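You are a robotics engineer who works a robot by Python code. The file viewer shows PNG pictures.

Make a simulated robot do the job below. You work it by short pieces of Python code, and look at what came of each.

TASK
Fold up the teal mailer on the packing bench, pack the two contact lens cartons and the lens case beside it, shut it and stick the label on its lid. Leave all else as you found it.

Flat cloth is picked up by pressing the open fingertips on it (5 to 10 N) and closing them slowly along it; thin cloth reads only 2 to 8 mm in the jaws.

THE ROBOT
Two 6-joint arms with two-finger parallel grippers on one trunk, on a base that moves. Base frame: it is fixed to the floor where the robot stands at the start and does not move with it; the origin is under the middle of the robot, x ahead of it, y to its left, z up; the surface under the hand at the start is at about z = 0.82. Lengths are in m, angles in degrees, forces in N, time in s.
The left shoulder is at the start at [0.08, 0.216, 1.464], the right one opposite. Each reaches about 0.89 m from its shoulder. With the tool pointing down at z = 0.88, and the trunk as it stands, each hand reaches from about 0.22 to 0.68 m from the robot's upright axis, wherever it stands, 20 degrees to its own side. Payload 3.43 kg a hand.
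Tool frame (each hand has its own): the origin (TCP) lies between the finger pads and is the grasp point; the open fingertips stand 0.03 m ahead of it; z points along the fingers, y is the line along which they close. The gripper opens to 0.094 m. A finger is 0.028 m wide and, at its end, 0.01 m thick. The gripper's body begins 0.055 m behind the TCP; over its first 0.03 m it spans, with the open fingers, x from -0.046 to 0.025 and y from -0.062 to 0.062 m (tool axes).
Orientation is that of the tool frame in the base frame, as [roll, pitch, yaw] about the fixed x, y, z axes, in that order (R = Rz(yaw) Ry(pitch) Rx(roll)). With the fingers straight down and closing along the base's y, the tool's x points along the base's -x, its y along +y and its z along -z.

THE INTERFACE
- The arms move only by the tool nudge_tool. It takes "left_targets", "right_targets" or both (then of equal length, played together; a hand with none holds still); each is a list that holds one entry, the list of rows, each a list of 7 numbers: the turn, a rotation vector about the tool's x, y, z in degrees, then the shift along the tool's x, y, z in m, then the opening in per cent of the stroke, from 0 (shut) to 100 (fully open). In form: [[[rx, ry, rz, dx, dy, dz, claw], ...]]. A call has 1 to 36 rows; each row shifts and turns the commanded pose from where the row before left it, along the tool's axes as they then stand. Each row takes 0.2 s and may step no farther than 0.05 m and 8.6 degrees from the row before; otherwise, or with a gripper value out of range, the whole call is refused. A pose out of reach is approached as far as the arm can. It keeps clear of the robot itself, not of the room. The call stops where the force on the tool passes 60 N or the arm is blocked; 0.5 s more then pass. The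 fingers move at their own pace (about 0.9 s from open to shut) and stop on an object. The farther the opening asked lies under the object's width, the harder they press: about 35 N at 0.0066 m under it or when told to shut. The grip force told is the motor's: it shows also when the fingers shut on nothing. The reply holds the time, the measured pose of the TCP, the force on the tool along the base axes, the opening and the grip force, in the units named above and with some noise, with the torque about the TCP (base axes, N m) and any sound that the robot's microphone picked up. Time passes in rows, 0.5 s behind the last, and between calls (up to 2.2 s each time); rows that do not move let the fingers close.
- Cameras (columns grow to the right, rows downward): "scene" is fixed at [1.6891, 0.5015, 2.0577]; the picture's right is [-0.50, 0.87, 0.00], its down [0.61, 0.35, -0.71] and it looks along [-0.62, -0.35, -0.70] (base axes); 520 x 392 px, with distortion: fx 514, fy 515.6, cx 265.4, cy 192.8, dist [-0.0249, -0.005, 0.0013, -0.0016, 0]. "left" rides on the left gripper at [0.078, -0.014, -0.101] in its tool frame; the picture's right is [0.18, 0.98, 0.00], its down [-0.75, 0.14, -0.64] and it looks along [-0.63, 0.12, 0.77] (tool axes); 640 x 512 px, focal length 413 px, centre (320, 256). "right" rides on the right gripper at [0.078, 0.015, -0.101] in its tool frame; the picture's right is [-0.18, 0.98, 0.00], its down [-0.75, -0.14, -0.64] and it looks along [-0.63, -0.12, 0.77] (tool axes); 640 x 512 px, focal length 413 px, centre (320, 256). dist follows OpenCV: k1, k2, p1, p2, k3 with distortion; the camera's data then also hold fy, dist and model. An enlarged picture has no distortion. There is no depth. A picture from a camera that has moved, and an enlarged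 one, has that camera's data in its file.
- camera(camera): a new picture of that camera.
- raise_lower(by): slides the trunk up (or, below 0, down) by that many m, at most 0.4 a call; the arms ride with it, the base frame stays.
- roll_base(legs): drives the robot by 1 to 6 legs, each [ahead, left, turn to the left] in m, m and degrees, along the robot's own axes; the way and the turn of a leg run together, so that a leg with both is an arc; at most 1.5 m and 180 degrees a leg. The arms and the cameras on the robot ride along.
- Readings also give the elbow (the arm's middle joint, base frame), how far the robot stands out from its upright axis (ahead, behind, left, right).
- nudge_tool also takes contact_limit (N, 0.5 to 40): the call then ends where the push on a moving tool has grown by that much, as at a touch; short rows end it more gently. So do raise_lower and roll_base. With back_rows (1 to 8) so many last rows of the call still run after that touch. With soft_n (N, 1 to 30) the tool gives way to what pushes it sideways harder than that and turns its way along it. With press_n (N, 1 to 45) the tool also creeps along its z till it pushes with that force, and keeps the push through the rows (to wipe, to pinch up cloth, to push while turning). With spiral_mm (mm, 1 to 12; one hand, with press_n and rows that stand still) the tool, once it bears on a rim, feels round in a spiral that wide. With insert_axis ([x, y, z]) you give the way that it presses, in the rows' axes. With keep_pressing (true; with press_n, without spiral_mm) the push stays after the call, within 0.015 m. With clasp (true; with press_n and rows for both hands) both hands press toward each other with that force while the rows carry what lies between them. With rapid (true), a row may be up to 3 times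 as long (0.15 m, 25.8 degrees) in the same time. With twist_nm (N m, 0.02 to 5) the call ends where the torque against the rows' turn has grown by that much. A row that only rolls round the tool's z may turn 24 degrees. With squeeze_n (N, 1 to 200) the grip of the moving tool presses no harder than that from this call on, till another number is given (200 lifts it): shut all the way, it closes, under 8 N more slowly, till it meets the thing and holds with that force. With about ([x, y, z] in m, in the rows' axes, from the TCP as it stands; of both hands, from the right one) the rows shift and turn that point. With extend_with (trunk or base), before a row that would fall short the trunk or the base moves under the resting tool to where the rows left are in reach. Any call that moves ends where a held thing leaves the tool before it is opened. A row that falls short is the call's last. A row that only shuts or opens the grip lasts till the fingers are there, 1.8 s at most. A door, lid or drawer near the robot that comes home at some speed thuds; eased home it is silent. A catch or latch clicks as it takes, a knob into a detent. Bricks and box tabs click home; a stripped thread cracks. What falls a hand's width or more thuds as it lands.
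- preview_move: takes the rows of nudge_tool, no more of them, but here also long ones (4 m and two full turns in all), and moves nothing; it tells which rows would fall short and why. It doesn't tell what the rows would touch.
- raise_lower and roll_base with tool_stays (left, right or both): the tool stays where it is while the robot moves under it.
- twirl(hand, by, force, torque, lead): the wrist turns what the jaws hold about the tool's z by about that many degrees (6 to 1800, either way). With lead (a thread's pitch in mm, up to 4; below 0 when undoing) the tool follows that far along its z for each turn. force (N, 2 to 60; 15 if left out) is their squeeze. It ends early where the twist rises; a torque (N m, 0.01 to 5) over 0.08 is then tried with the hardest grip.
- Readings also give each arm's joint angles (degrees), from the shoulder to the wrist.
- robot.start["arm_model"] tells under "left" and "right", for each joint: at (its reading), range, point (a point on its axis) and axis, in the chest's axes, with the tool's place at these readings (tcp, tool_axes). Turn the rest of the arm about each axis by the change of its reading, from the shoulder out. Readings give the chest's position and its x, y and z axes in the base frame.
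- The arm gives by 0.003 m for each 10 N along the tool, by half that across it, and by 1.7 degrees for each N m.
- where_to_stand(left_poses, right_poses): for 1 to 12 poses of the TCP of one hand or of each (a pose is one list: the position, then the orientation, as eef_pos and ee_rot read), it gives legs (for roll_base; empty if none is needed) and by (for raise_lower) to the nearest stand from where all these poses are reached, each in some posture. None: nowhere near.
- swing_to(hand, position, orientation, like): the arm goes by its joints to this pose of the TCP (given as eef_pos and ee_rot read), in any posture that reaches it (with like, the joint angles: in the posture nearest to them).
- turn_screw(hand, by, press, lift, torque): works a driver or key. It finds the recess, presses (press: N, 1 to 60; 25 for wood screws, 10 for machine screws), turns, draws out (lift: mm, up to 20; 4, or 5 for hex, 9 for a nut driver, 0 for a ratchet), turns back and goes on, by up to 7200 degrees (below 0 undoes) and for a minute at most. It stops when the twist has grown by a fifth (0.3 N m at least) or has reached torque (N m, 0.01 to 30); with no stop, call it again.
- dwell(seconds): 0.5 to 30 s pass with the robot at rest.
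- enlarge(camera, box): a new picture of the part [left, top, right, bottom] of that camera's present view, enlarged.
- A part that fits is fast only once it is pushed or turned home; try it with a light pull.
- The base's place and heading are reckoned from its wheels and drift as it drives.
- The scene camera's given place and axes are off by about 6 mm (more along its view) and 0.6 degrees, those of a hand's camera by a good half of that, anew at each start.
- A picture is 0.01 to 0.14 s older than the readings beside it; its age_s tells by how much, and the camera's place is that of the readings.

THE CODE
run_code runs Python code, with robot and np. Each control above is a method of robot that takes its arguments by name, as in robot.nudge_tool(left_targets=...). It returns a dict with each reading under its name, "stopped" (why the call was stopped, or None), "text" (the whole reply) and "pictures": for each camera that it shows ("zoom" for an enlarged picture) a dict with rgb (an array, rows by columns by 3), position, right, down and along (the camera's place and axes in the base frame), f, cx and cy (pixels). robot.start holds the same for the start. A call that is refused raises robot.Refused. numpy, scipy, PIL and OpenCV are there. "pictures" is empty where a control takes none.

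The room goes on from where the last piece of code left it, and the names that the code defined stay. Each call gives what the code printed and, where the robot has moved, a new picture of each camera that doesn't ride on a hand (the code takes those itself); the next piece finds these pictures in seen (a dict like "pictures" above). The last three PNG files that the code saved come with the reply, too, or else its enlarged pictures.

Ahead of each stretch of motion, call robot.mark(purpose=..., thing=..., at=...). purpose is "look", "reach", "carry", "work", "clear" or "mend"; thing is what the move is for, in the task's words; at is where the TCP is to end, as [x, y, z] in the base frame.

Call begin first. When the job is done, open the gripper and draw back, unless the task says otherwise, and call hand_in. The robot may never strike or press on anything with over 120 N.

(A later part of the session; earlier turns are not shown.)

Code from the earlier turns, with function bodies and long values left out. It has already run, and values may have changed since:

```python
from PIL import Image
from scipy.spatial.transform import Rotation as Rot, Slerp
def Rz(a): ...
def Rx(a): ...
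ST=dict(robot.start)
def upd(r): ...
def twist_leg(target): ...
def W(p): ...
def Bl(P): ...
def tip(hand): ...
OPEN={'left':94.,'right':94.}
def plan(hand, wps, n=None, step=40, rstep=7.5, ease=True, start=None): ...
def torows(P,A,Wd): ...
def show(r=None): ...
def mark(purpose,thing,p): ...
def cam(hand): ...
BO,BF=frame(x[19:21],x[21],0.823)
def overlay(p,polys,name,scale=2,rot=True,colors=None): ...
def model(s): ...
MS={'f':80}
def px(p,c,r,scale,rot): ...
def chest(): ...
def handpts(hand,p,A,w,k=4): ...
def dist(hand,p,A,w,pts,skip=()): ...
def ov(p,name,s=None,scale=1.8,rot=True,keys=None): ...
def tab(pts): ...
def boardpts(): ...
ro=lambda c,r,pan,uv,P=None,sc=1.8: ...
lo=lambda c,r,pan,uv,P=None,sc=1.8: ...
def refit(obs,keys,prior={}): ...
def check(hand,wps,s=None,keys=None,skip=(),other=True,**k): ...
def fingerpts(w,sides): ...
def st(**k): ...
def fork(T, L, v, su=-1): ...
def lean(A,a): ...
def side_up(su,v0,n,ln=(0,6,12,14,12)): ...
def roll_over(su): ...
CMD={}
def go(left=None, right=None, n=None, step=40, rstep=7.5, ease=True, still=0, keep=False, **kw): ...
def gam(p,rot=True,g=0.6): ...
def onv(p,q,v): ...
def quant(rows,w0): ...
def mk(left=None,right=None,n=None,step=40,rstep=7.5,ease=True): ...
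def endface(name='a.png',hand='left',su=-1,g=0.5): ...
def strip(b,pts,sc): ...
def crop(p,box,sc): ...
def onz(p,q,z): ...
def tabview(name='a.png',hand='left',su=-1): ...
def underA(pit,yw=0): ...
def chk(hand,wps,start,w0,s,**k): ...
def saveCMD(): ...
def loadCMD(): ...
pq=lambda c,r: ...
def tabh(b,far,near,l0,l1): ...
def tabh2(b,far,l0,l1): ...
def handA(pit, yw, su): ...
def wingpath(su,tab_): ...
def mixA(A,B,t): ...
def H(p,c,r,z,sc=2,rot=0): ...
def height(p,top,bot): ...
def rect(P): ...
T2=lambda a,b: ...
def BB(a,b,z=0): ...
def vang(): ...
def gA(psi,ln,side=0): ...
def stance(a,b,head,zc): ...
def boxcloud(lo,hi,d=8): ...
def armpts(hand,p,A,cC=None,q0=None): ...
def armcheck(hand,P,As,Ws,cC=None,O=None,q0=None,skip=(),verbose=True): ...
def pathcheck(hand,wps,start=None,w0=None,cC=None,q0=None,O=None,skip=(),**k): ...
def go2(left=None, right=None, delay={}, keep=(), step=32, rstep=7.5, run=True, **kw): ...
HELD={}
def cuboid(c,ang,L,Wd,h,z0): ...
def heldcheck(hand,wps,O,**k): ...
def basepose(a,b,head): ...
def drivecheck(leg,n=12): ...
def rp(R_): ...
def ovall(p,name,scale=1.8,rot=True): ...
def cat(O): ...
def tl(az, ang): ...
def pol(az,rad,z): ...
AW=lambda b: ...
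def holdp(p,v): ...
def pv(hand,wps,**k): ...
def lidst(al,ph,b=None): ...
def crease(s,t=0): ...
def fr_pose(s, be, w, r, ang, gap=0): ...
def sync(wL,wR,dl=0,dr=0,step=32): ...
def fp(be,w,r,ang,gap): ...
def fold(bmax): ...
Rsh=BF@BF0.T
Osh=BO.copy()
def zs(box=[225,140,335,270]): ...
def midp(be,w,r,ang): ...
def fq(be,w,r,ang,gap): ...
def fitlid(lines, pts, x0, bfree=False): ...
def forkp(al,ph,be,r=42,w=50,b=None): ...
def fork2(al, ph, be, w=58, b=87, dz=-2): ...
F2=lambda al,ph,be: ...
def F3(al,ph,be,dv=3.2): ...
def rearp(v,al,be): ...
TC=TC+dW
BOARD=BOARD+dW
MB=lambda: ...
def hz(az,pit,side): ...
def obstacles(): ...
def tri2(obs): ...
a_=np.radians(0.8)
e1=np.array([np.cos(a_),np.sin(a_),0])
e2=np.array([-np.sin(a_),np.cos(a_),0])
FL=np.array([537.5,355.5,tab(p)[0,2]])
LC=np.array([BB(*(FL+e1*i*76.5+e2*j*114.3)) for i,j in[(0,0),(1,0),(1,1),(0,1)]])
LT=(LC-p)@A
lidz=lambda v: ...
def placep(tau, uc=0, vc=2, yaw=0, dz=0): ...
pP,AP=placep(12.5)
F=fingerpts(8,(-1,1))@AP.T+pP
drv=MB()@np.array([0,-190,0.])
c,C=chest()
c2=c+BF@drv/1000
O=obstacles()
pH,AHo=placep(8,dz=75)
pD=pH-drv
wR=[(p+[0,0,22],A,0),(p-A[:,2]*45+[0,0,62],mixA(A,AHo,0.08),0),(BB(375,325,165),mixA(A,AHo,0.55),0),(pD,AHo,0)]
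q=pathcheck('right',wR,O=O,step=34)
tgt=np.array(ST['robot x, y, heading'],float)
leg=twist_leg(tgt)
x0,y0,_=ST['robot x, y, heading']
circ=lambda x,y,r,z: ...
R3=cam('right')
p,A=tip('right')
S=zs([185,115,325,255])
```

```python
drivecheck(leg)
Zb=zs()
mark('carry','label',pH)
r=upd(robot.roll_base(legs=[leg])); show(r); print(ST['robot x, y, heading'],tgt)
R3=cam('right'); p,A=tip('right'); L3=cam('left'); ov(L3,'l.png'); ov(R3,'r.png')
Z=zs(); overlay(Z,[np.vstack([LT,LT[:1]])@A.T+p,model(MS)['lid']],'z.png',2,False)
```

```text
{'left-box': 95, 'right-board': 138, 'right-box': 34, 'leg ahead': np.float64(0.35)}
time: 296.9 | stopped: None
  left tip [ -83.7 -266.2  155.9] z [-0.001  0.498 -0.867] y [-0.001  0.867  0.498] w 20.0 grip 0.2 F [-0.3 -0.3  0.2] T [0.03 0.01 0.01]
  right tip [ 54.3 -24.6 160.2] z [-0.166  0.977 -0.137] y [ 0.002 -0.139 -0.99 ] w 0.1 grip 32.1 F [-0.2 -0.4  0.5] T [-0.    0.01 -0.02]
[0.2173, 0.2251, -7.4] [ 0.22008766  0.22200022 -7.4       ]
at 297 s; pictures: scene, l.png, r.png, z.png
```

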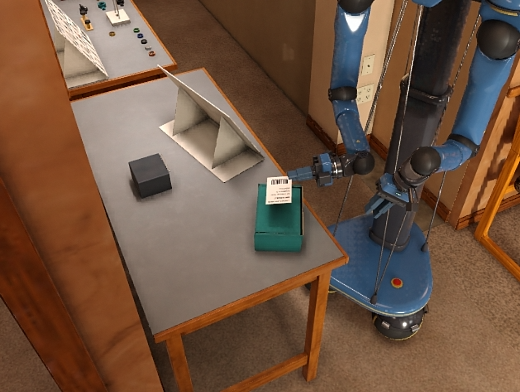

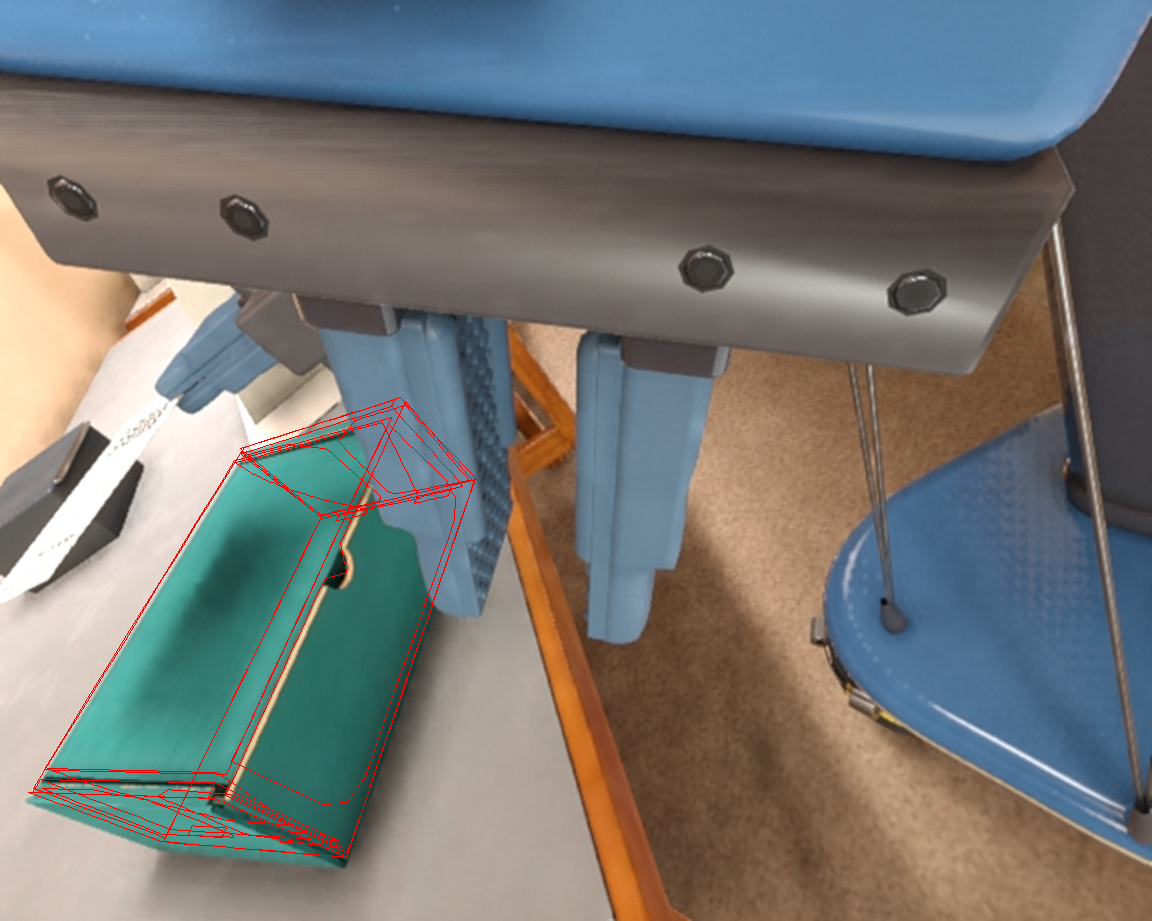

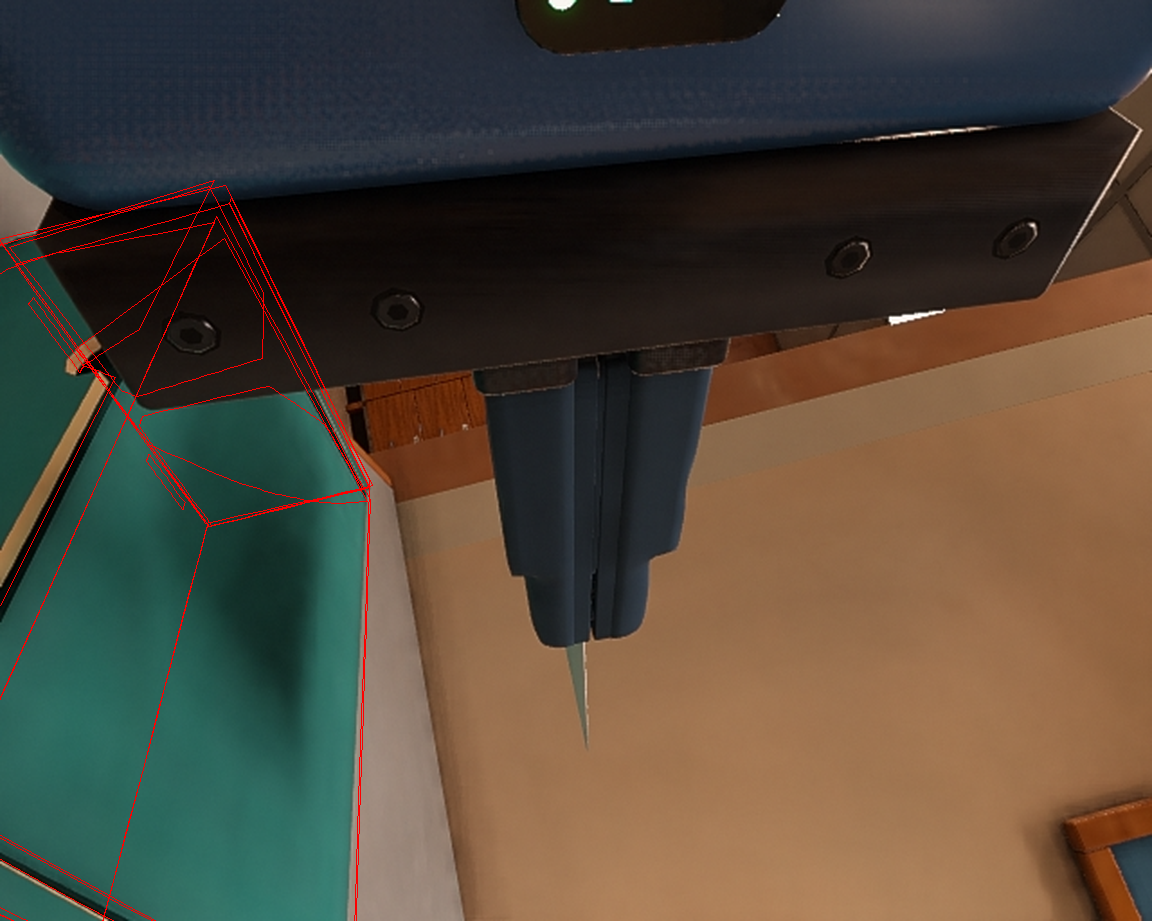

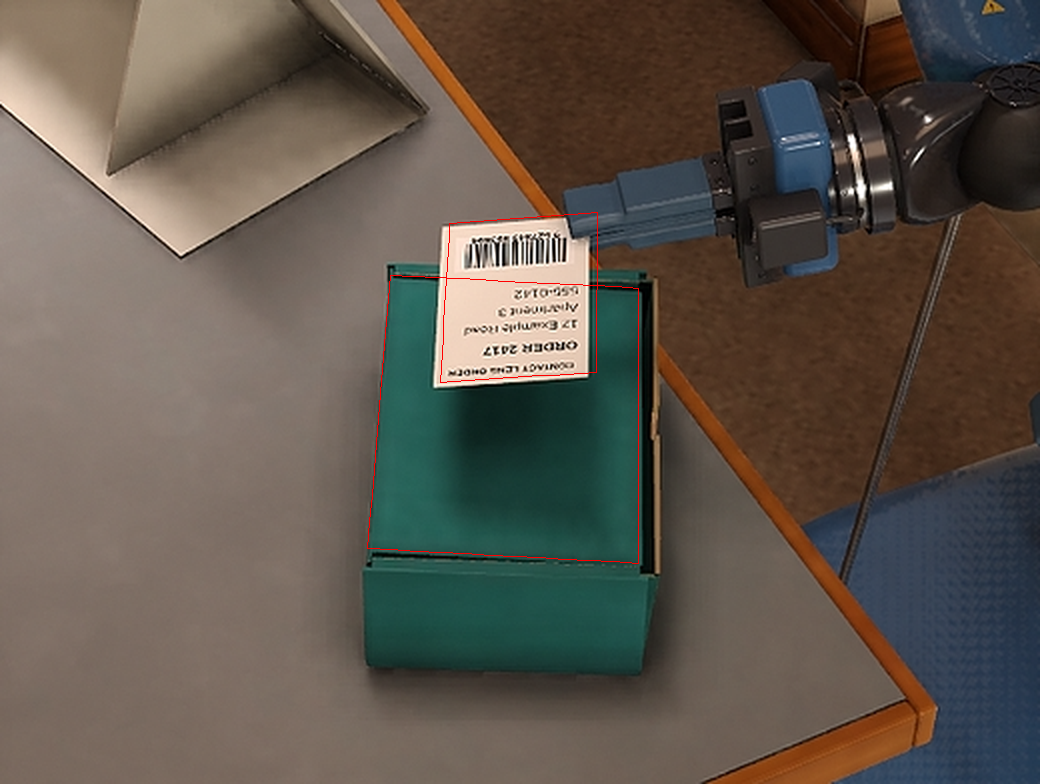

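```python
BO1,BF1=BO.copy(),BF.copy()
obs=[lo(343,548,'f',(10,-143,-1)),lo(326,587,'f',(-10,-143,-1)),lo(226,801,'f',(-106.5,-143,-1)),lo(345,867,'base',(-110.7,-70.4,-2.3)),lo(27,800,'sl',(-184.3,70.4,-2.3)),ro(92,378,'f',(10,-143,-1))]
MSb=dict(MS); refit(obs,[],{'yaw':(0,0.3)})
# keep the scene camera tied to the box
Rn=BF@BF1.T; Osh=BO+Rn@(Osh-BO1); Rsh=Rn@Rsh; TC=TC+(BO-BO1); BOARD=BOARD+(BO-BO1)
Z=zs(); p,A=tip('right'); show()
for nm,q,k in[('far right',(443,225),1),('far left',(433,388),2),('near left',(588,377),3)]:
    m=LT[k]@A.T+p; print(nm,np.round(onz(Z,px(Z,*q,2,0),m[2]),1),np.round(m,1))
for nm,q in[('back left',(371,552)),('back right',(390,279)),('front right',(641,291)),('front left',(641,565))]: print('lid',nm,np.round(onz(Z,px(Z,*q,2,0),74),1))
ov(L3,'l.png'); overlay(L3,[np.vstack([LT,LT[:1]])@A.T+p,model(MS)['lid'],model(MS)['f']],'l.png',1.8,True)
```

```text
{'du': -1.4, 'dv': -0.6, 'yaw': -0.3} res [ 0.4  1.   0.2  2.3 -0.1  0.4 -1.8 -0.7  1.1  0.3 -4.3  2.1 -0.9]
moved by [-1.1 -0.6  0. ]
  left tip [ -81.5 -265.9  155.9] z [-0.003  0.498 -0.867] y [-0.005  0.867  0.498] w 20.0 grip 0.2 F [-0.3 -0.3  0.2] T [0.03 0.01 0.01]
  right tip [ 55.5 -23.7 160.2] z [-0.17   0.976 -0.137] y [ 0.003 -0.139 -0.99 ] w 0.1 grip 32.1 F [-0.2 -0.4  0.5] T [-0.    0.01 -0.02]
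far right [ 57.5  39.4 151.7] [ 60.   36.9 151.7]
far left [-59.   38.9 151.5] [-54.3  35.9 151.5]
near left [-58.3 -36.3 162.1] [-53.7 -39.8 162.1]
lid back left [-98.8  67.9  74. ]
lid back right [96.7 69.9 74. ]
lid front right [ 93.8 -65.9  74. ]
lid front left [-100.9  -66.    74. ]
at 297 s; pictures: l.png
```

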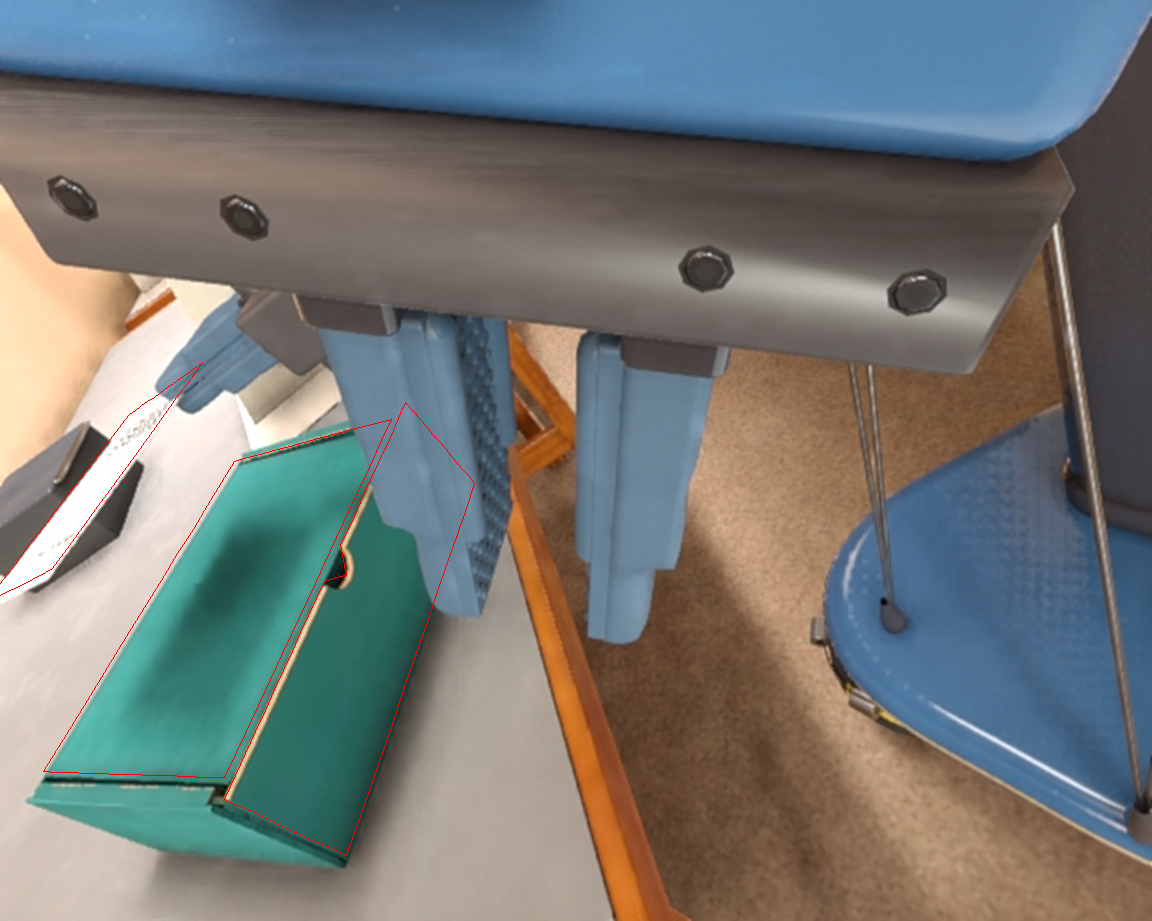

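```python
pP,AP=placep(11.3,uc=-1.5,vc=1,yaw=0.2,dz=2.0)
F=fingerpts(7,(-1,1))@AP.T+pP; print(np.round(pP,1),'finger over lid',(F[:,2]-lidz(F[:,1]))[F[:,1]>-76].min())
AT=AW(20)
def dab(u,v,h,A=AT,w=0):
    F=fingerpts(w,(-1,1))@A.T; i=np.argmin(F[:,2]); return np.array([u,v-F[i,1],lidz(v)+h-F[i,2]])
pT=dab(-22,29,2.5); print(np.round(pT,1))
wR=[(pP+[0,0,25],mixA(tip('right')[1],AP,0.8),0),(pP,AP,0)]
wL=[((-70,-130,175),AW(27),0),((-40,-10,140),AW(22),0),(pT+[0,0,9],AT,0)]
O=obstacles(); pathcheck('right',wR,O=O,step=16); pathcheck('left',wL,O=O,step=34)
_,PL,AL_=plan('left',wL,step=34); _,PR,AR_=plan('right',wR,step=16)
for dl in(0,):
    print([(dist('left',PL[i],AL_[i],10,HELD['right']@AR_[min(i+dl,len(PR)-1)].T+PR[min(i+dl,len(PR)-1)])[0],dist('left',PL[i],AL_[i],10,handpts('right',PR[min(i+dl,len(PR)-1)],AR_[min(i+dl,len(PR)-1)],0,6))[0]) for i in range(len(PL))])
go2(left=wL,right=wR,step={'left':34,'right':16},delay={'left':2},run=False)
```

```text
[ 50.9 -20.6  89. ] finger over lid 1.1726938796988975
[-22.   34.6  78.9]
6 rows right err 0@0 q [-43  -8  85 -82 -89   1] [-42  -6  98 -79 -86  12] end [-42  -6  85 -79 -86  12] {'hand-box': (4, 6, 'finger')}
11 rows left err 0@9 q [ -37   -6   63    6 -101 -133] [  -4   33  126   23  -77 -109] end [ -37   33   63    6  -77 -109] {'hand-box': (10, 11, 'finger')}
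[(213, 95), (198, 91), (168, 87), (142, 84), (121, 87), (106, 84), (89, 78), (66, 78), (48, 66), (36, 53), (15, 49), (4, 48)]
13 rows: every row is in reach
at 297 s; pictures: scene
```

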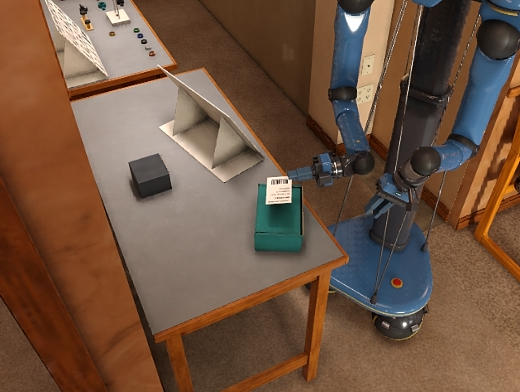

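```python
mark('carry','label',pP)
r=go2(left=wL,right=wR,step={'left':34,'right':16},delay={'left':1},keep=('right',))
R3=cam('right'); p,A=tip('right'); L3=cam('left'); pl=[np.vstack([LT,LT[:1]])@A.T+p,model(MS)['lid']]
overlay(L3,pl,'l.png',1.8,True); overlay(R3,pl,'r.png',1.8,True); Z=zs(); overlay(Z,pl,'z.png',2,False)
```

```text
12 rows: every row is in reach
time: 300.0 | left joints allow a turn about the tool's z of: [60.0, -280.0] | right joints allow a turn about the tool's z of: [160.0, -180.0] | stopped: None
  left tip [-23.9  35.6  84.8] z [ 0.002  0.342 -0.94 ] y [0.004 0.94  0.342] w 0.0 grip 27.6 F [-0.3 -0.8  0. ] T [ 0.01 -0.   -0.02]
  right tip [ 50.4 -20.1  88.1] z [-0.167  0.966 -0.198] y [ 0.004 -0.2   -0.98 ] w 0.1 grip 32.9 F [ 0.6  0.3 -0.1] T [0.02 0.02 0.03]
at 300 s; pictures: scene, l.png, r.png, z.png
```

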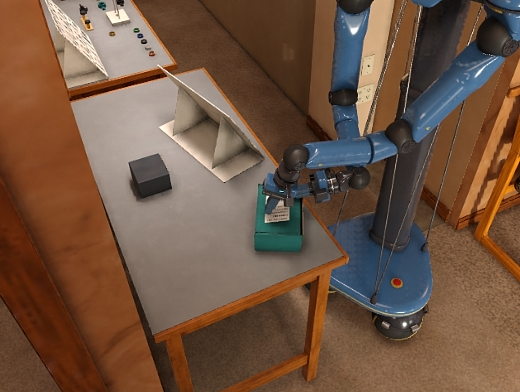

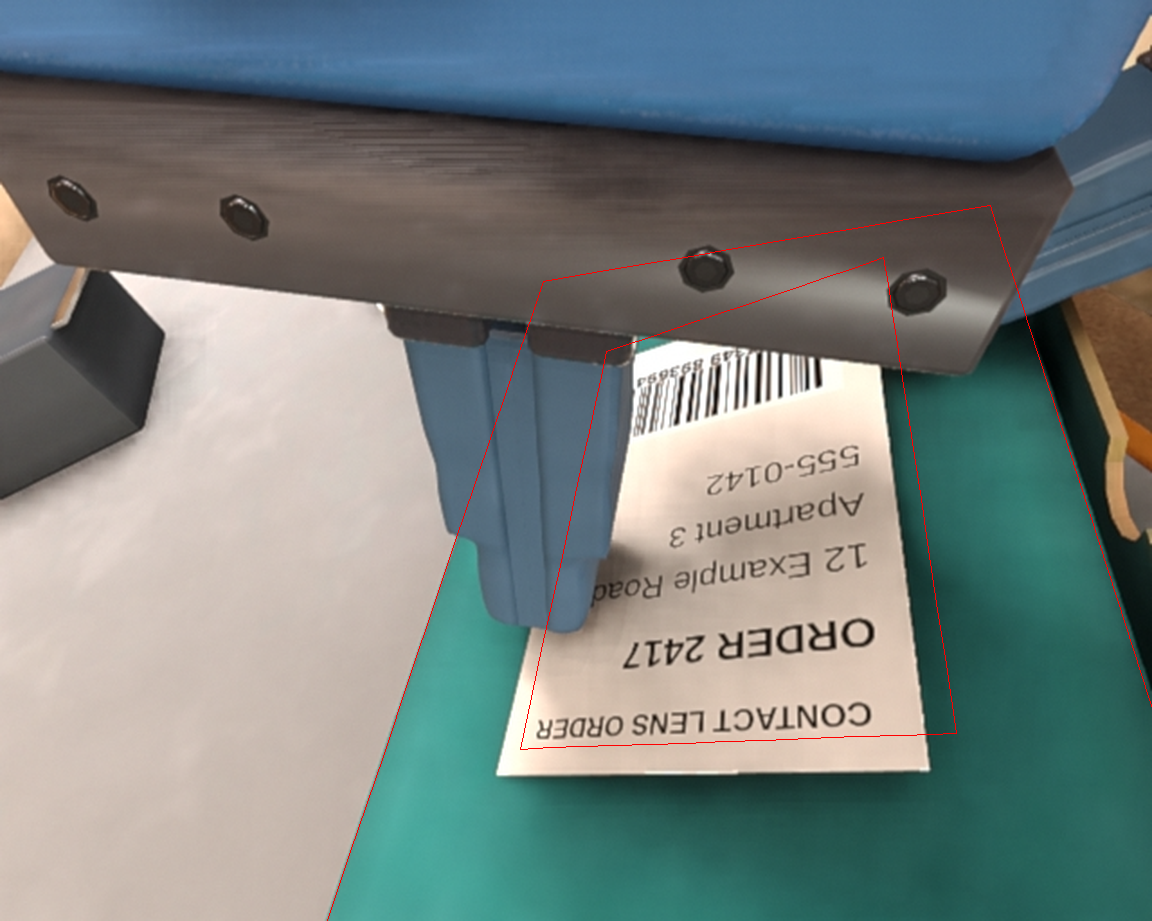

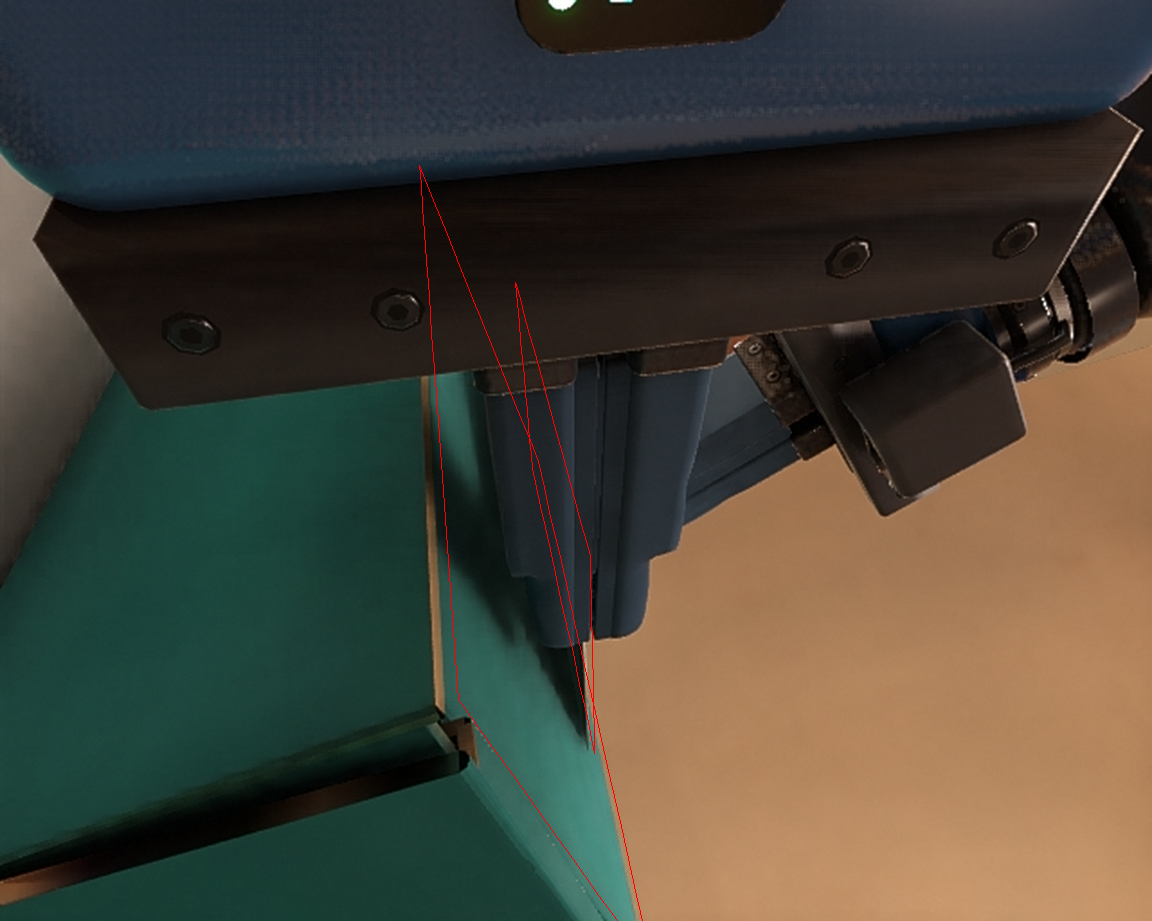

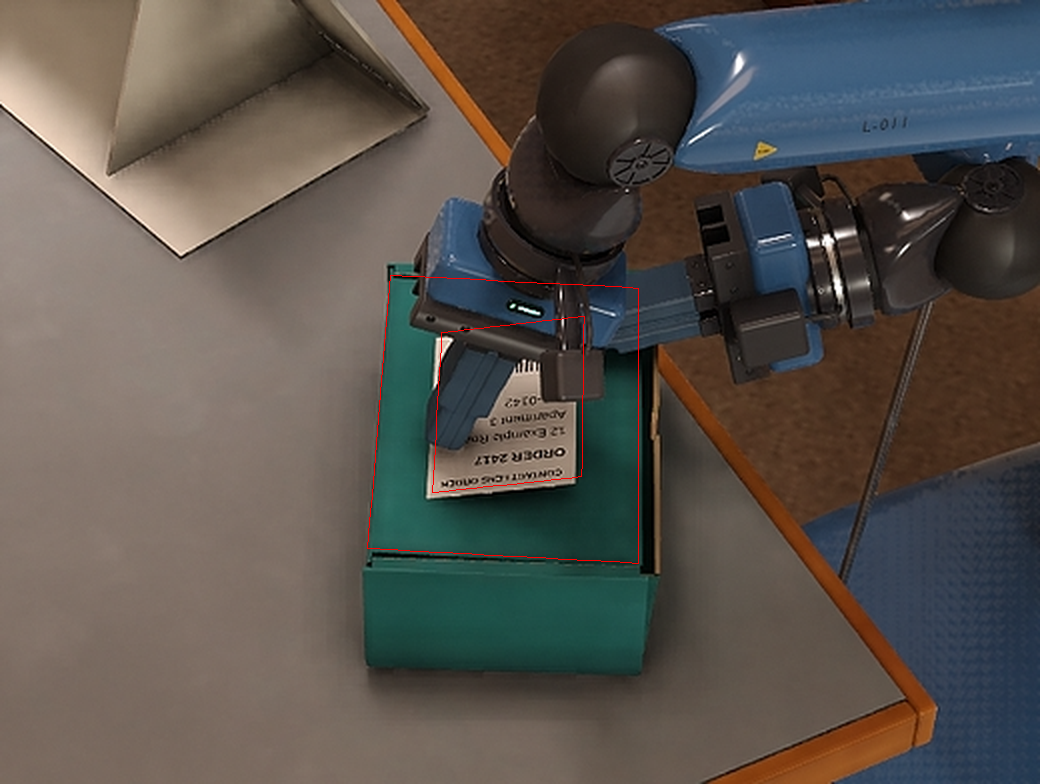

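```python
mark('work','label',pT)
r=upd(robot.nudge_tool(left_targets=[[[0,0,0,0,0,0,0]]*4],press_n=6,keep_pressing=True)); show(r)
L3=cam('left'); Image.fromarray(gam(L3,True,0.9)).resize((1152,922),Image.LANCZOS).save('l.png')
R3=cam('right'); Image.fromarray(gam(R3,True,0.6)).resize((1152,922),Image.LANCZOS).save('r.png')
```

```text
time: 301.3 | left joints allow a turn about the tool's z of: [60.0, -280.0] | stopped: None
  left tip [-24.6  36.4  79.7] z [ 0.002  0.339 -0.941] y [0.004 0.941 0.339] w 0.0 grip 26.5 F [ 1.4 -4.2  5.2] T [-0.09  0.01 -0.02]
  right tip [ 50.3 -20.   88. ] z [-0.167  0.966 -0.198] y [ 0.004 -0.2   -0.98 ] w 0.1 grip 33.0 F [-0.4  1.7 -1.8] T [ 0.04  0.   -0.01]
at 301 s; pictures: scene, l.png, r.png
```

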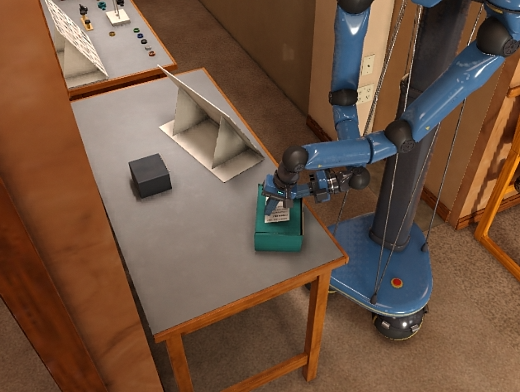

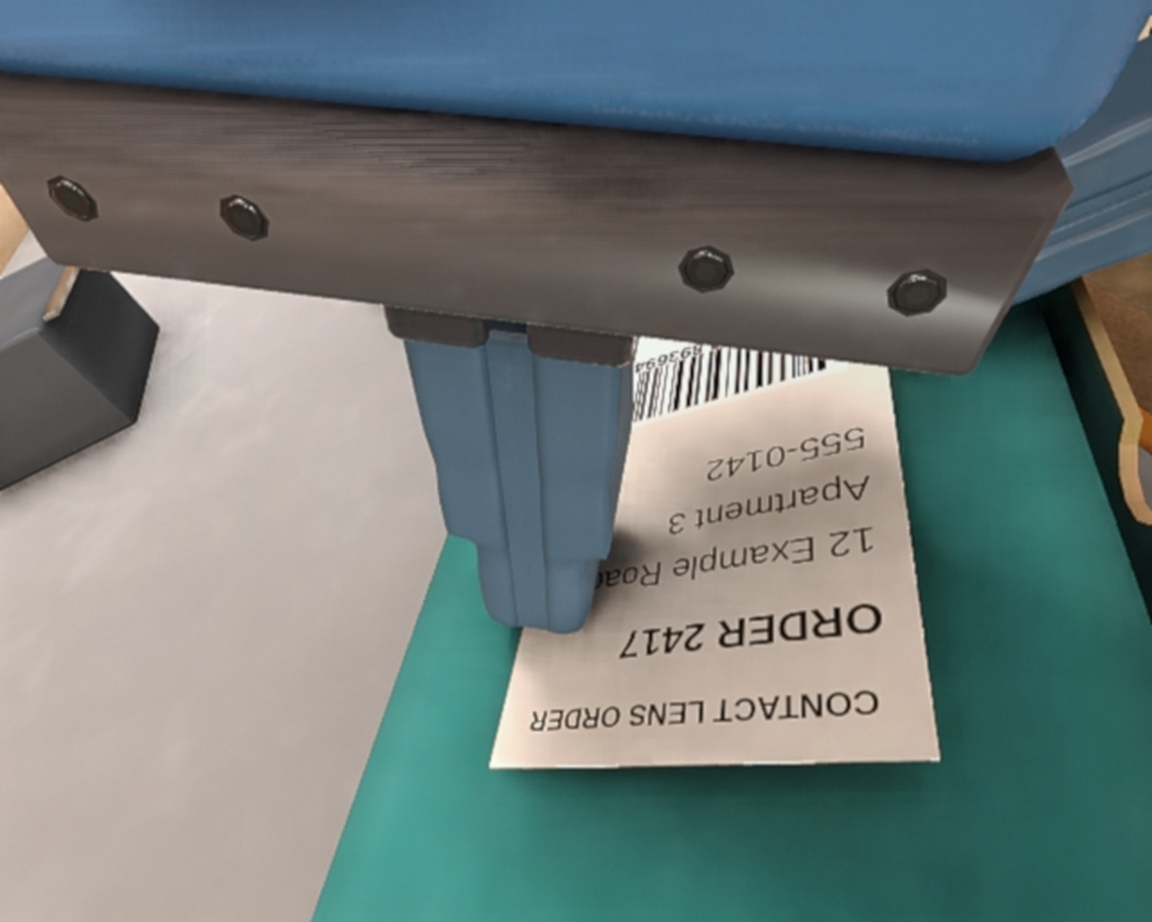

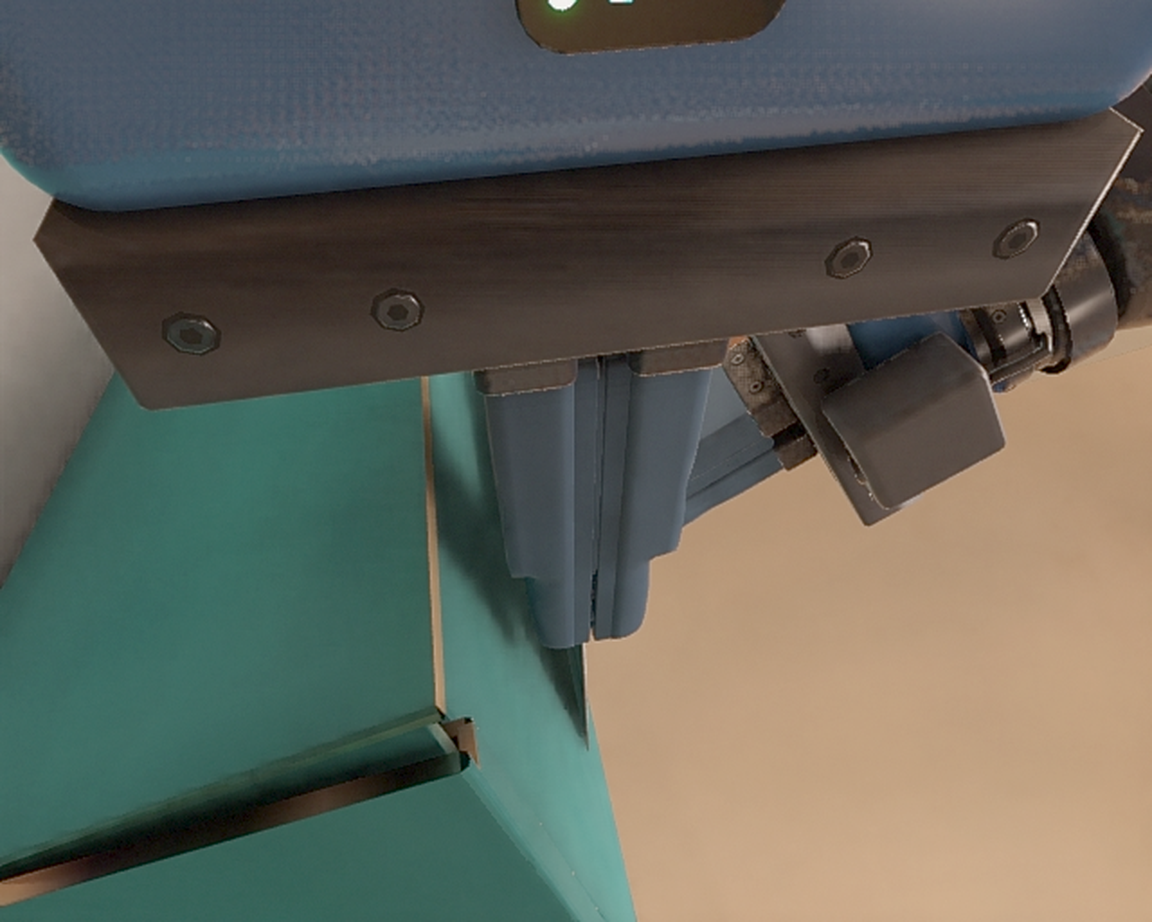

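```python
p,A=CMD['right']; up=np.array([0,0,1.]); bk=-A[:,2]
P_=[p,p+up*2,p+up*2,p+up*2.5+bk*8,p+up*3+bk*24,p+up*8+bk*46,p+up*25+bk*70+[8,0,0],p+up*50+bk*86+[22,0,0],p+up*62+bk*92+[30,0,0]]
rowsR=torows(P_,[A]*len(P_),[0,7.5,7.5,7.5,7.5,7.5,7.5,30,50]); rowsR=rowsR[:2]+[rowsR[1][:]]+rowsR[2:]
O=obstacles(); armcheck('right',P_[2:],[A]*7,[7.5]*5+[30,50],None,O); lp=handpts('left',*tip('left'),0,6); print([dist('right',q_,A,30,lp)[0] for q_ in P_])
t=robot.preview_move(right_targets=[rowsR])['text']; print(t)
if 'short' not in t:
    mark('clear','label',P_[-1])
    r=upd(robot.nudge_tool(right_targets=[rowsR])); OPEN['right']=50; CMD.pop('right',None); show(r)
    L3=cam('left'); Image.fromarray(gam(L3,True,0.9)).resize((1152,922),Image.LANCZOS).save('l.png')
    R3=cam('right'); Image.fromarray(gam(R3,True,0.7)).resize((1152,922),Image.LANCZOS).save('r.png')
    Z=zs(); overlay(Z,[model(MS)['lid']],'z.png',2,False)
```

```text
right err 0@4 q [ -61  -11   85  -79 -107    2] [-42  -6 104 -78 -86  12] end [ -61  -11  104  -79 -107    2] {'hand-box': (2, 0, 'finger')}
[43, 43, 43, 43, 44, 46, 62, 76, 84]
every row is in reach
time: 303.9 | right joints allow a turn about the tool's z of: [170.0, -100.0] | stopped: None
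  left tip [-22.6  39.   77. ] z [ 0.001  0.344 -0.939] y [0.003 0.939 0.344] w 0.0 grip 27.2 F [ 0.2 -2.6  6. ] T [-0.08 -0.04  0.  ]
  right tip [  95.3 -108.   167.3] z [-0.161  0.967 -0.199] y [-0.001 -0.202 -0.979] w 50.2 grip 0.1 F [ 0.8 -0.3 -0.2] T [-0.02  0.    0.  ]
at 304 s; pictures: scene, l.png, r.png, z.png
```

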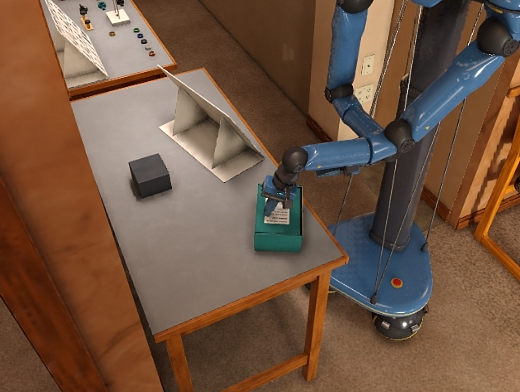

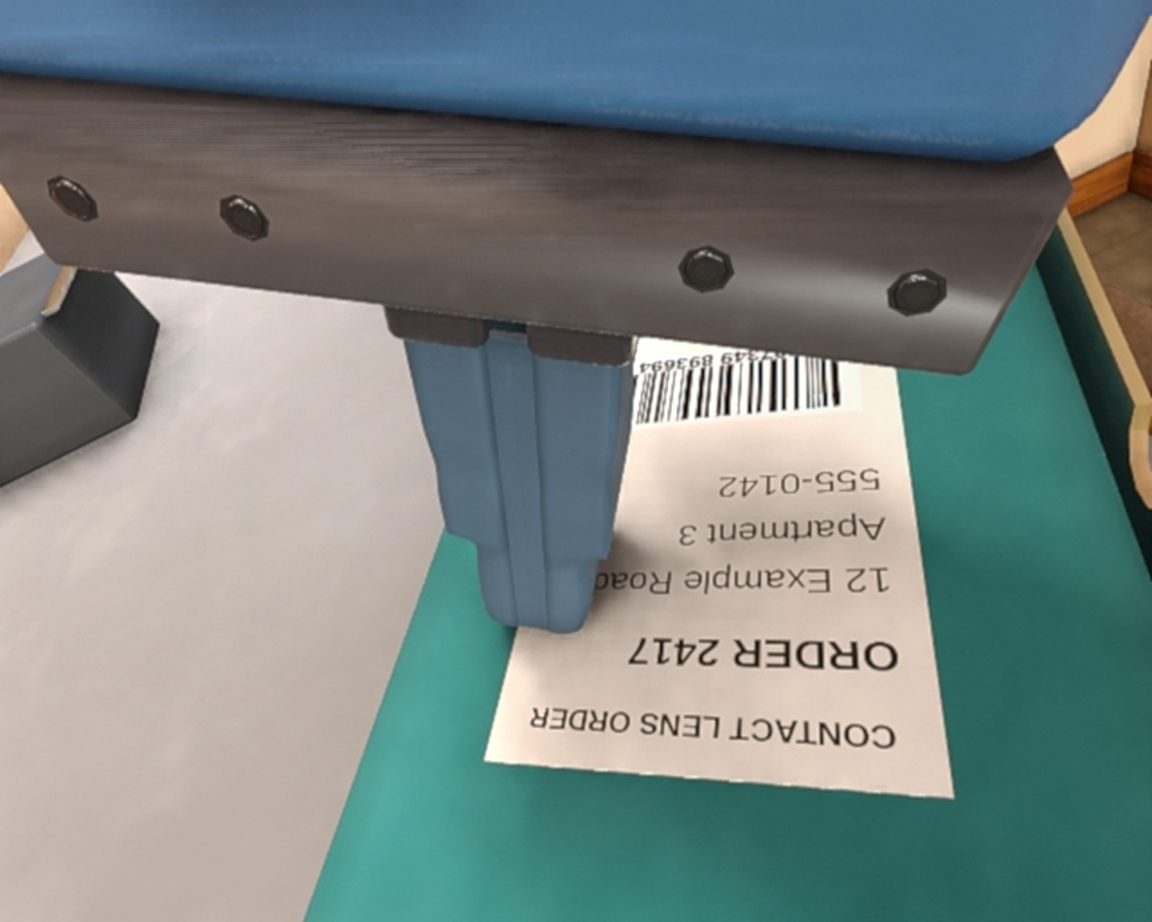

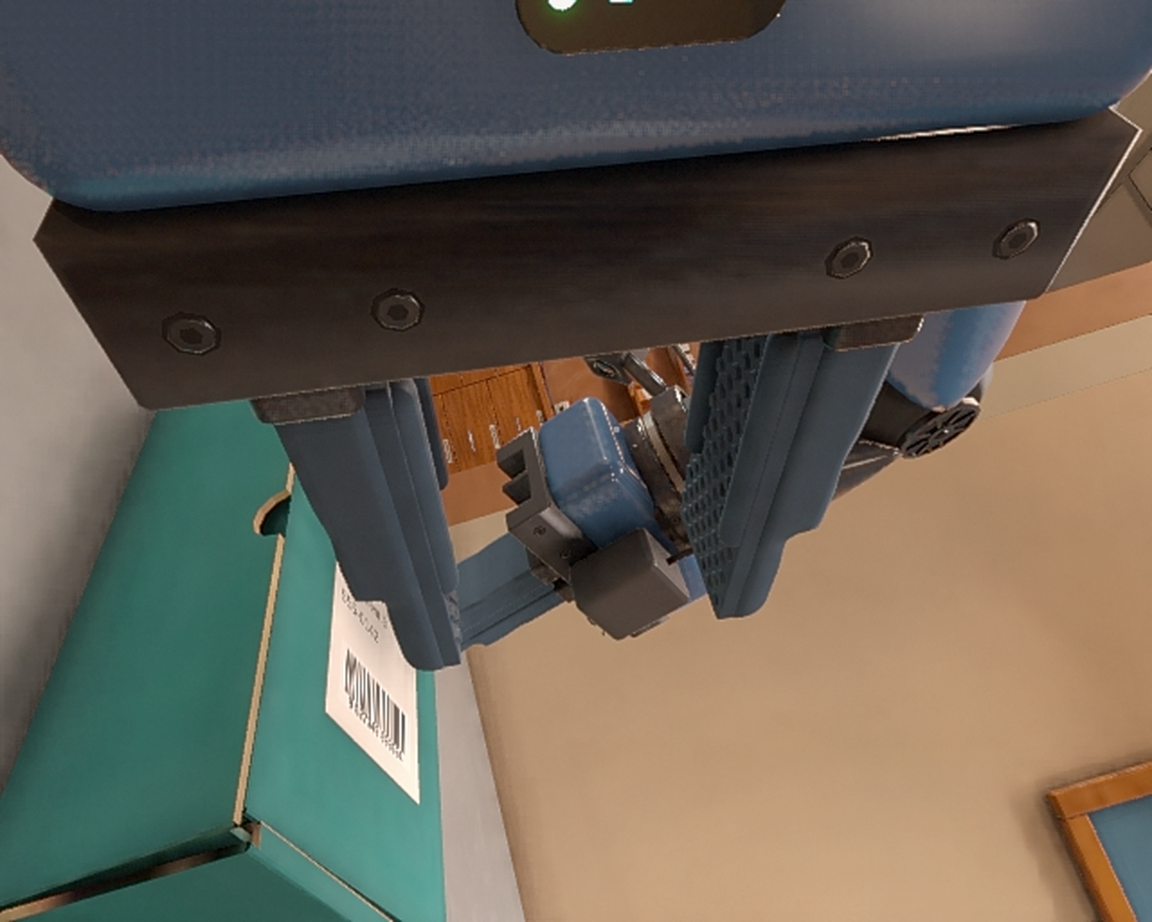

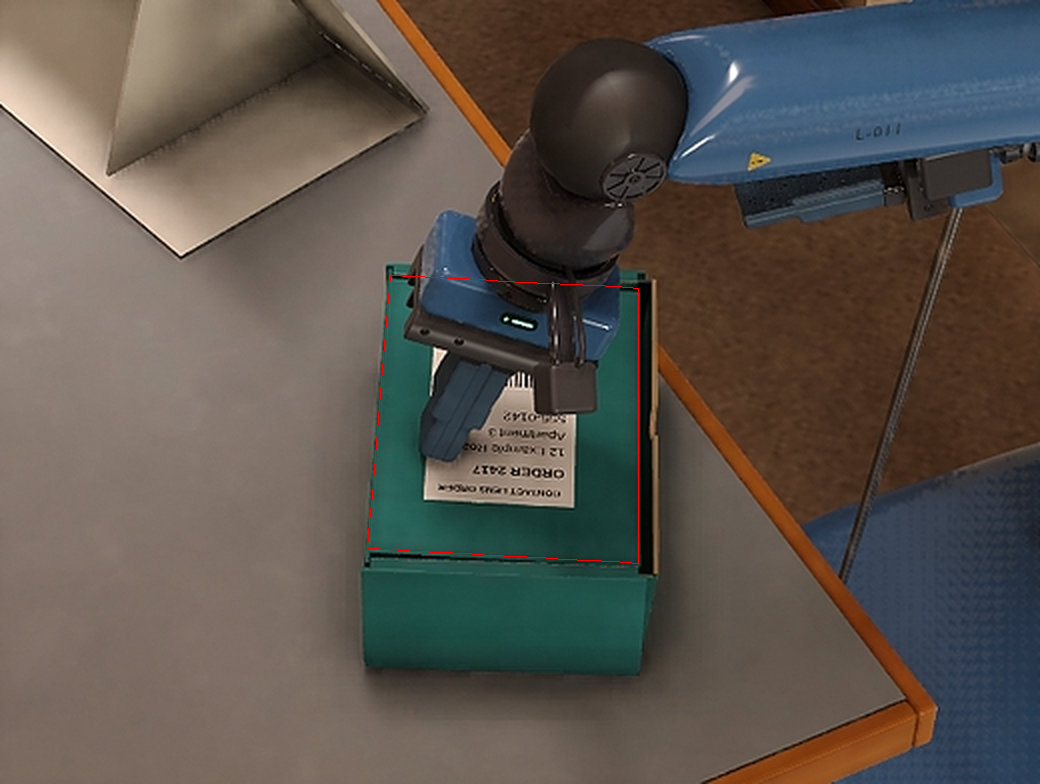

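```python
p,A=tip('left'); CMD.pop('left',None)
def dabrows(start,A0,spots,depth,hold=2):
    P=[start]; 
    for u,v in spots:
        t=dab(u,v,0.5); last=P[-1]; hi=lambda q,h:np.array([q[0],q[1],t[2]+h])
        P+=[np.array([last[0],last[1],max(last[2],t[2])+4+(depth if len(P)>1 else 0)*0]) if len(P)==1 else np.array([last[0],last[1],last[2]+depth+4]),hi(last*0.55+t*0.45,10),hi(t,6),hi(t,0),hi(t,-depth)]+[hi(t,-depth)]*hold
    return torows(P,[A0]+[AT]*(len(P)-1),[0]*len(P)),P
rows,P=dabrows(p,A,[(-5,5)],3.5,3); print(np.round(P,1))
mark('work','label',dab(-5,5,0.5))
r=upd(robot.nudge_tool(left_targets=[rows])); show(r); CMD['left']=(P[-1],AT)
L3=cam('left'); Image.fromarray(gam(L3,True,0.9)).resize((1152,922),Image.LANCZOS).save('l.png')
```

```text
[[-22.6  39.   77. ]
 [-22.6  39.   81. ]
 [-14.7  26.3  86.1]
 [ -5.   10.6  82.1]
 [ -5.   10.6  76.1]
 [ -5.   10.6  72.6]
 [ -5.   10.6  72.6]
 [ -5.   10.6  72.6]
 [ -5.   10.6  72.6]]
time: 305.4 | left hand out of reach, approached as far as the arm can: row 2 (row 2: the arm would meet the other arm; short by 0.004 m and 0.0 degrees) | left joints allow a turn about the tool's z of: [60.0, -280.0] | stopped: None
  left tip [-17.2  29.4  83.3] z [-0.     0.342 -0.94 ] y [-0.001  0.94   0.342] w 0.0 grip 27.3 F [-0.2 -0.2  1.1] T [-0.03  0.    0.  ]
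  right tip [  95.  -107.6  167.2] z [-0.16   0.967 -0.199] y [ 0.001 -0.202 -0.979] w 50.2 grip 0.0 F [ 0.1 -0.3  1.4] T [-0.02  0.01 -0.02]
at 305 s; pictures: scene, l.png
```

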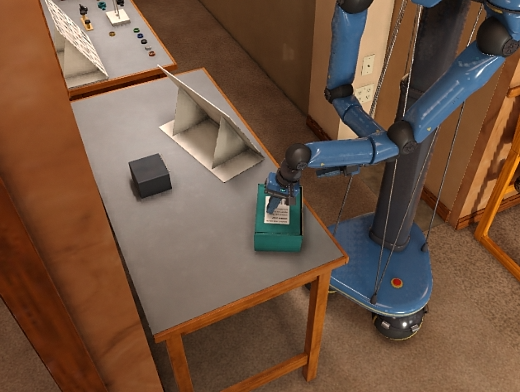

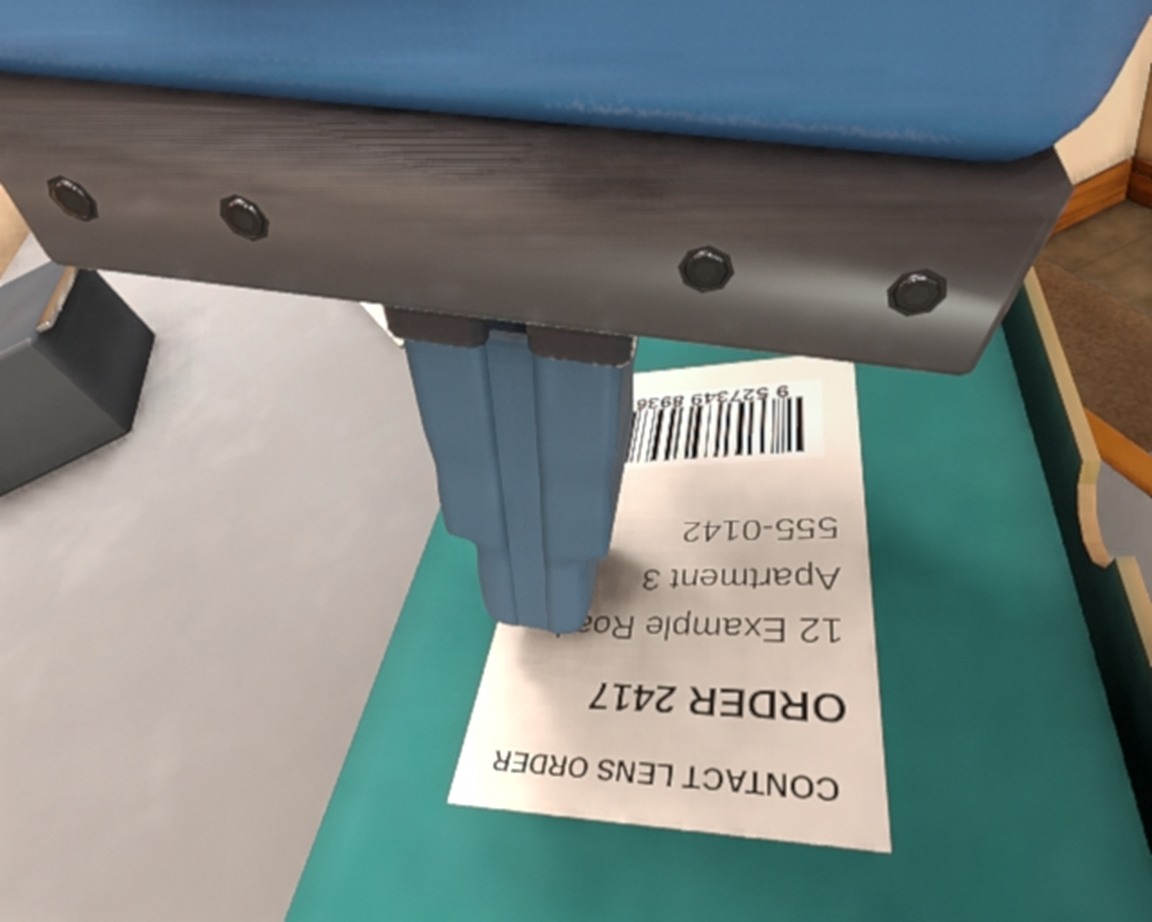

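```python
CMD.pop('left',None); pR,AR=tip('right'); print(np.round(tab(pR)))
AE=hz(5,14,-1); pE=BB(385,20,170)
wR=[(pE,AE,60)]
O=obstacles(); pathcheck('right',wR,O=O,step=34); print(pv('right',wR,step=34))
t=dab(-5,5,0.5); pL,AL=tip('left')
rowsR=quant(plan('right',wR,step=36)[0],OPEN['right']); n=len(rowsR)
PL=[pL,pL,pL,(pL+t)/2+[0,0,3],t+[0,0,5],t,t-[0,0,4.5],t-[0,0,4.5],t-[0,0,4.5],t-[0,0,4.5]]
rowsL=torows(PL,[AL]+[AT]*9,[0]*10); m=max(n,len(rowsL))
rowsR+=[[0,0,0,0,0,0,rowsR[-1][6]]]*(m-n); rowsL+=[[0,0,0,0,0,0,0]]*(m-len(rowsL))
txt=robot.preview_move(left_targets=[rowsL],right_targets=[rowsR])['text']; print(n,txt)
if 'short' not in txt:
    mark('work','label',t)
    r=upd(robot.nudge_tool(left_targets=[rowsL],right_targets=[rowsR])); OPEN['right']=60; show(r); CMD['left']=(PL[-1],AT)
    L3=cam('left'); Image.fromarray(gam(L3,True,0.9)).resize((1152,922),Image.LANCZOS).save('l.png')
```

```text
[[245. -11. 170.]]
6 rows right err 0@0 q [ -61  -41  104  -79 -107    1] [-44 -11 125 -77 -75   3] end [-44 -41 125 -77 -75   3] {'hand-box': (60, 2, 'finger')}
every row is in reach
5 every row is in reach
time: 307.9 | left joints allow a turn about the tool's z of: [60.0, -280.0] | right joints allow a turn about the tool's z of: [170.0, -170.0] | stopped: None
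  left tip [-3.6 11.4 75.5] z [-0.001  0.344 -0.939] y [-0.002  0.939  0.344] w 0.0 grip 27.1 F [ 2.4 -1.8  9.6] T [-0.07 -0.07  0.05]
  right tip [202.  -12.9 170.6] z [-0.388  0.891 -0.237] y [ 0.096 -0.216 -0.972] w 59.1 grip 0.1 F [-0.4  0.5 -0.3] T [-0.01  0.02 -0.03]
at 308 s; pictures: scene, l.png
```

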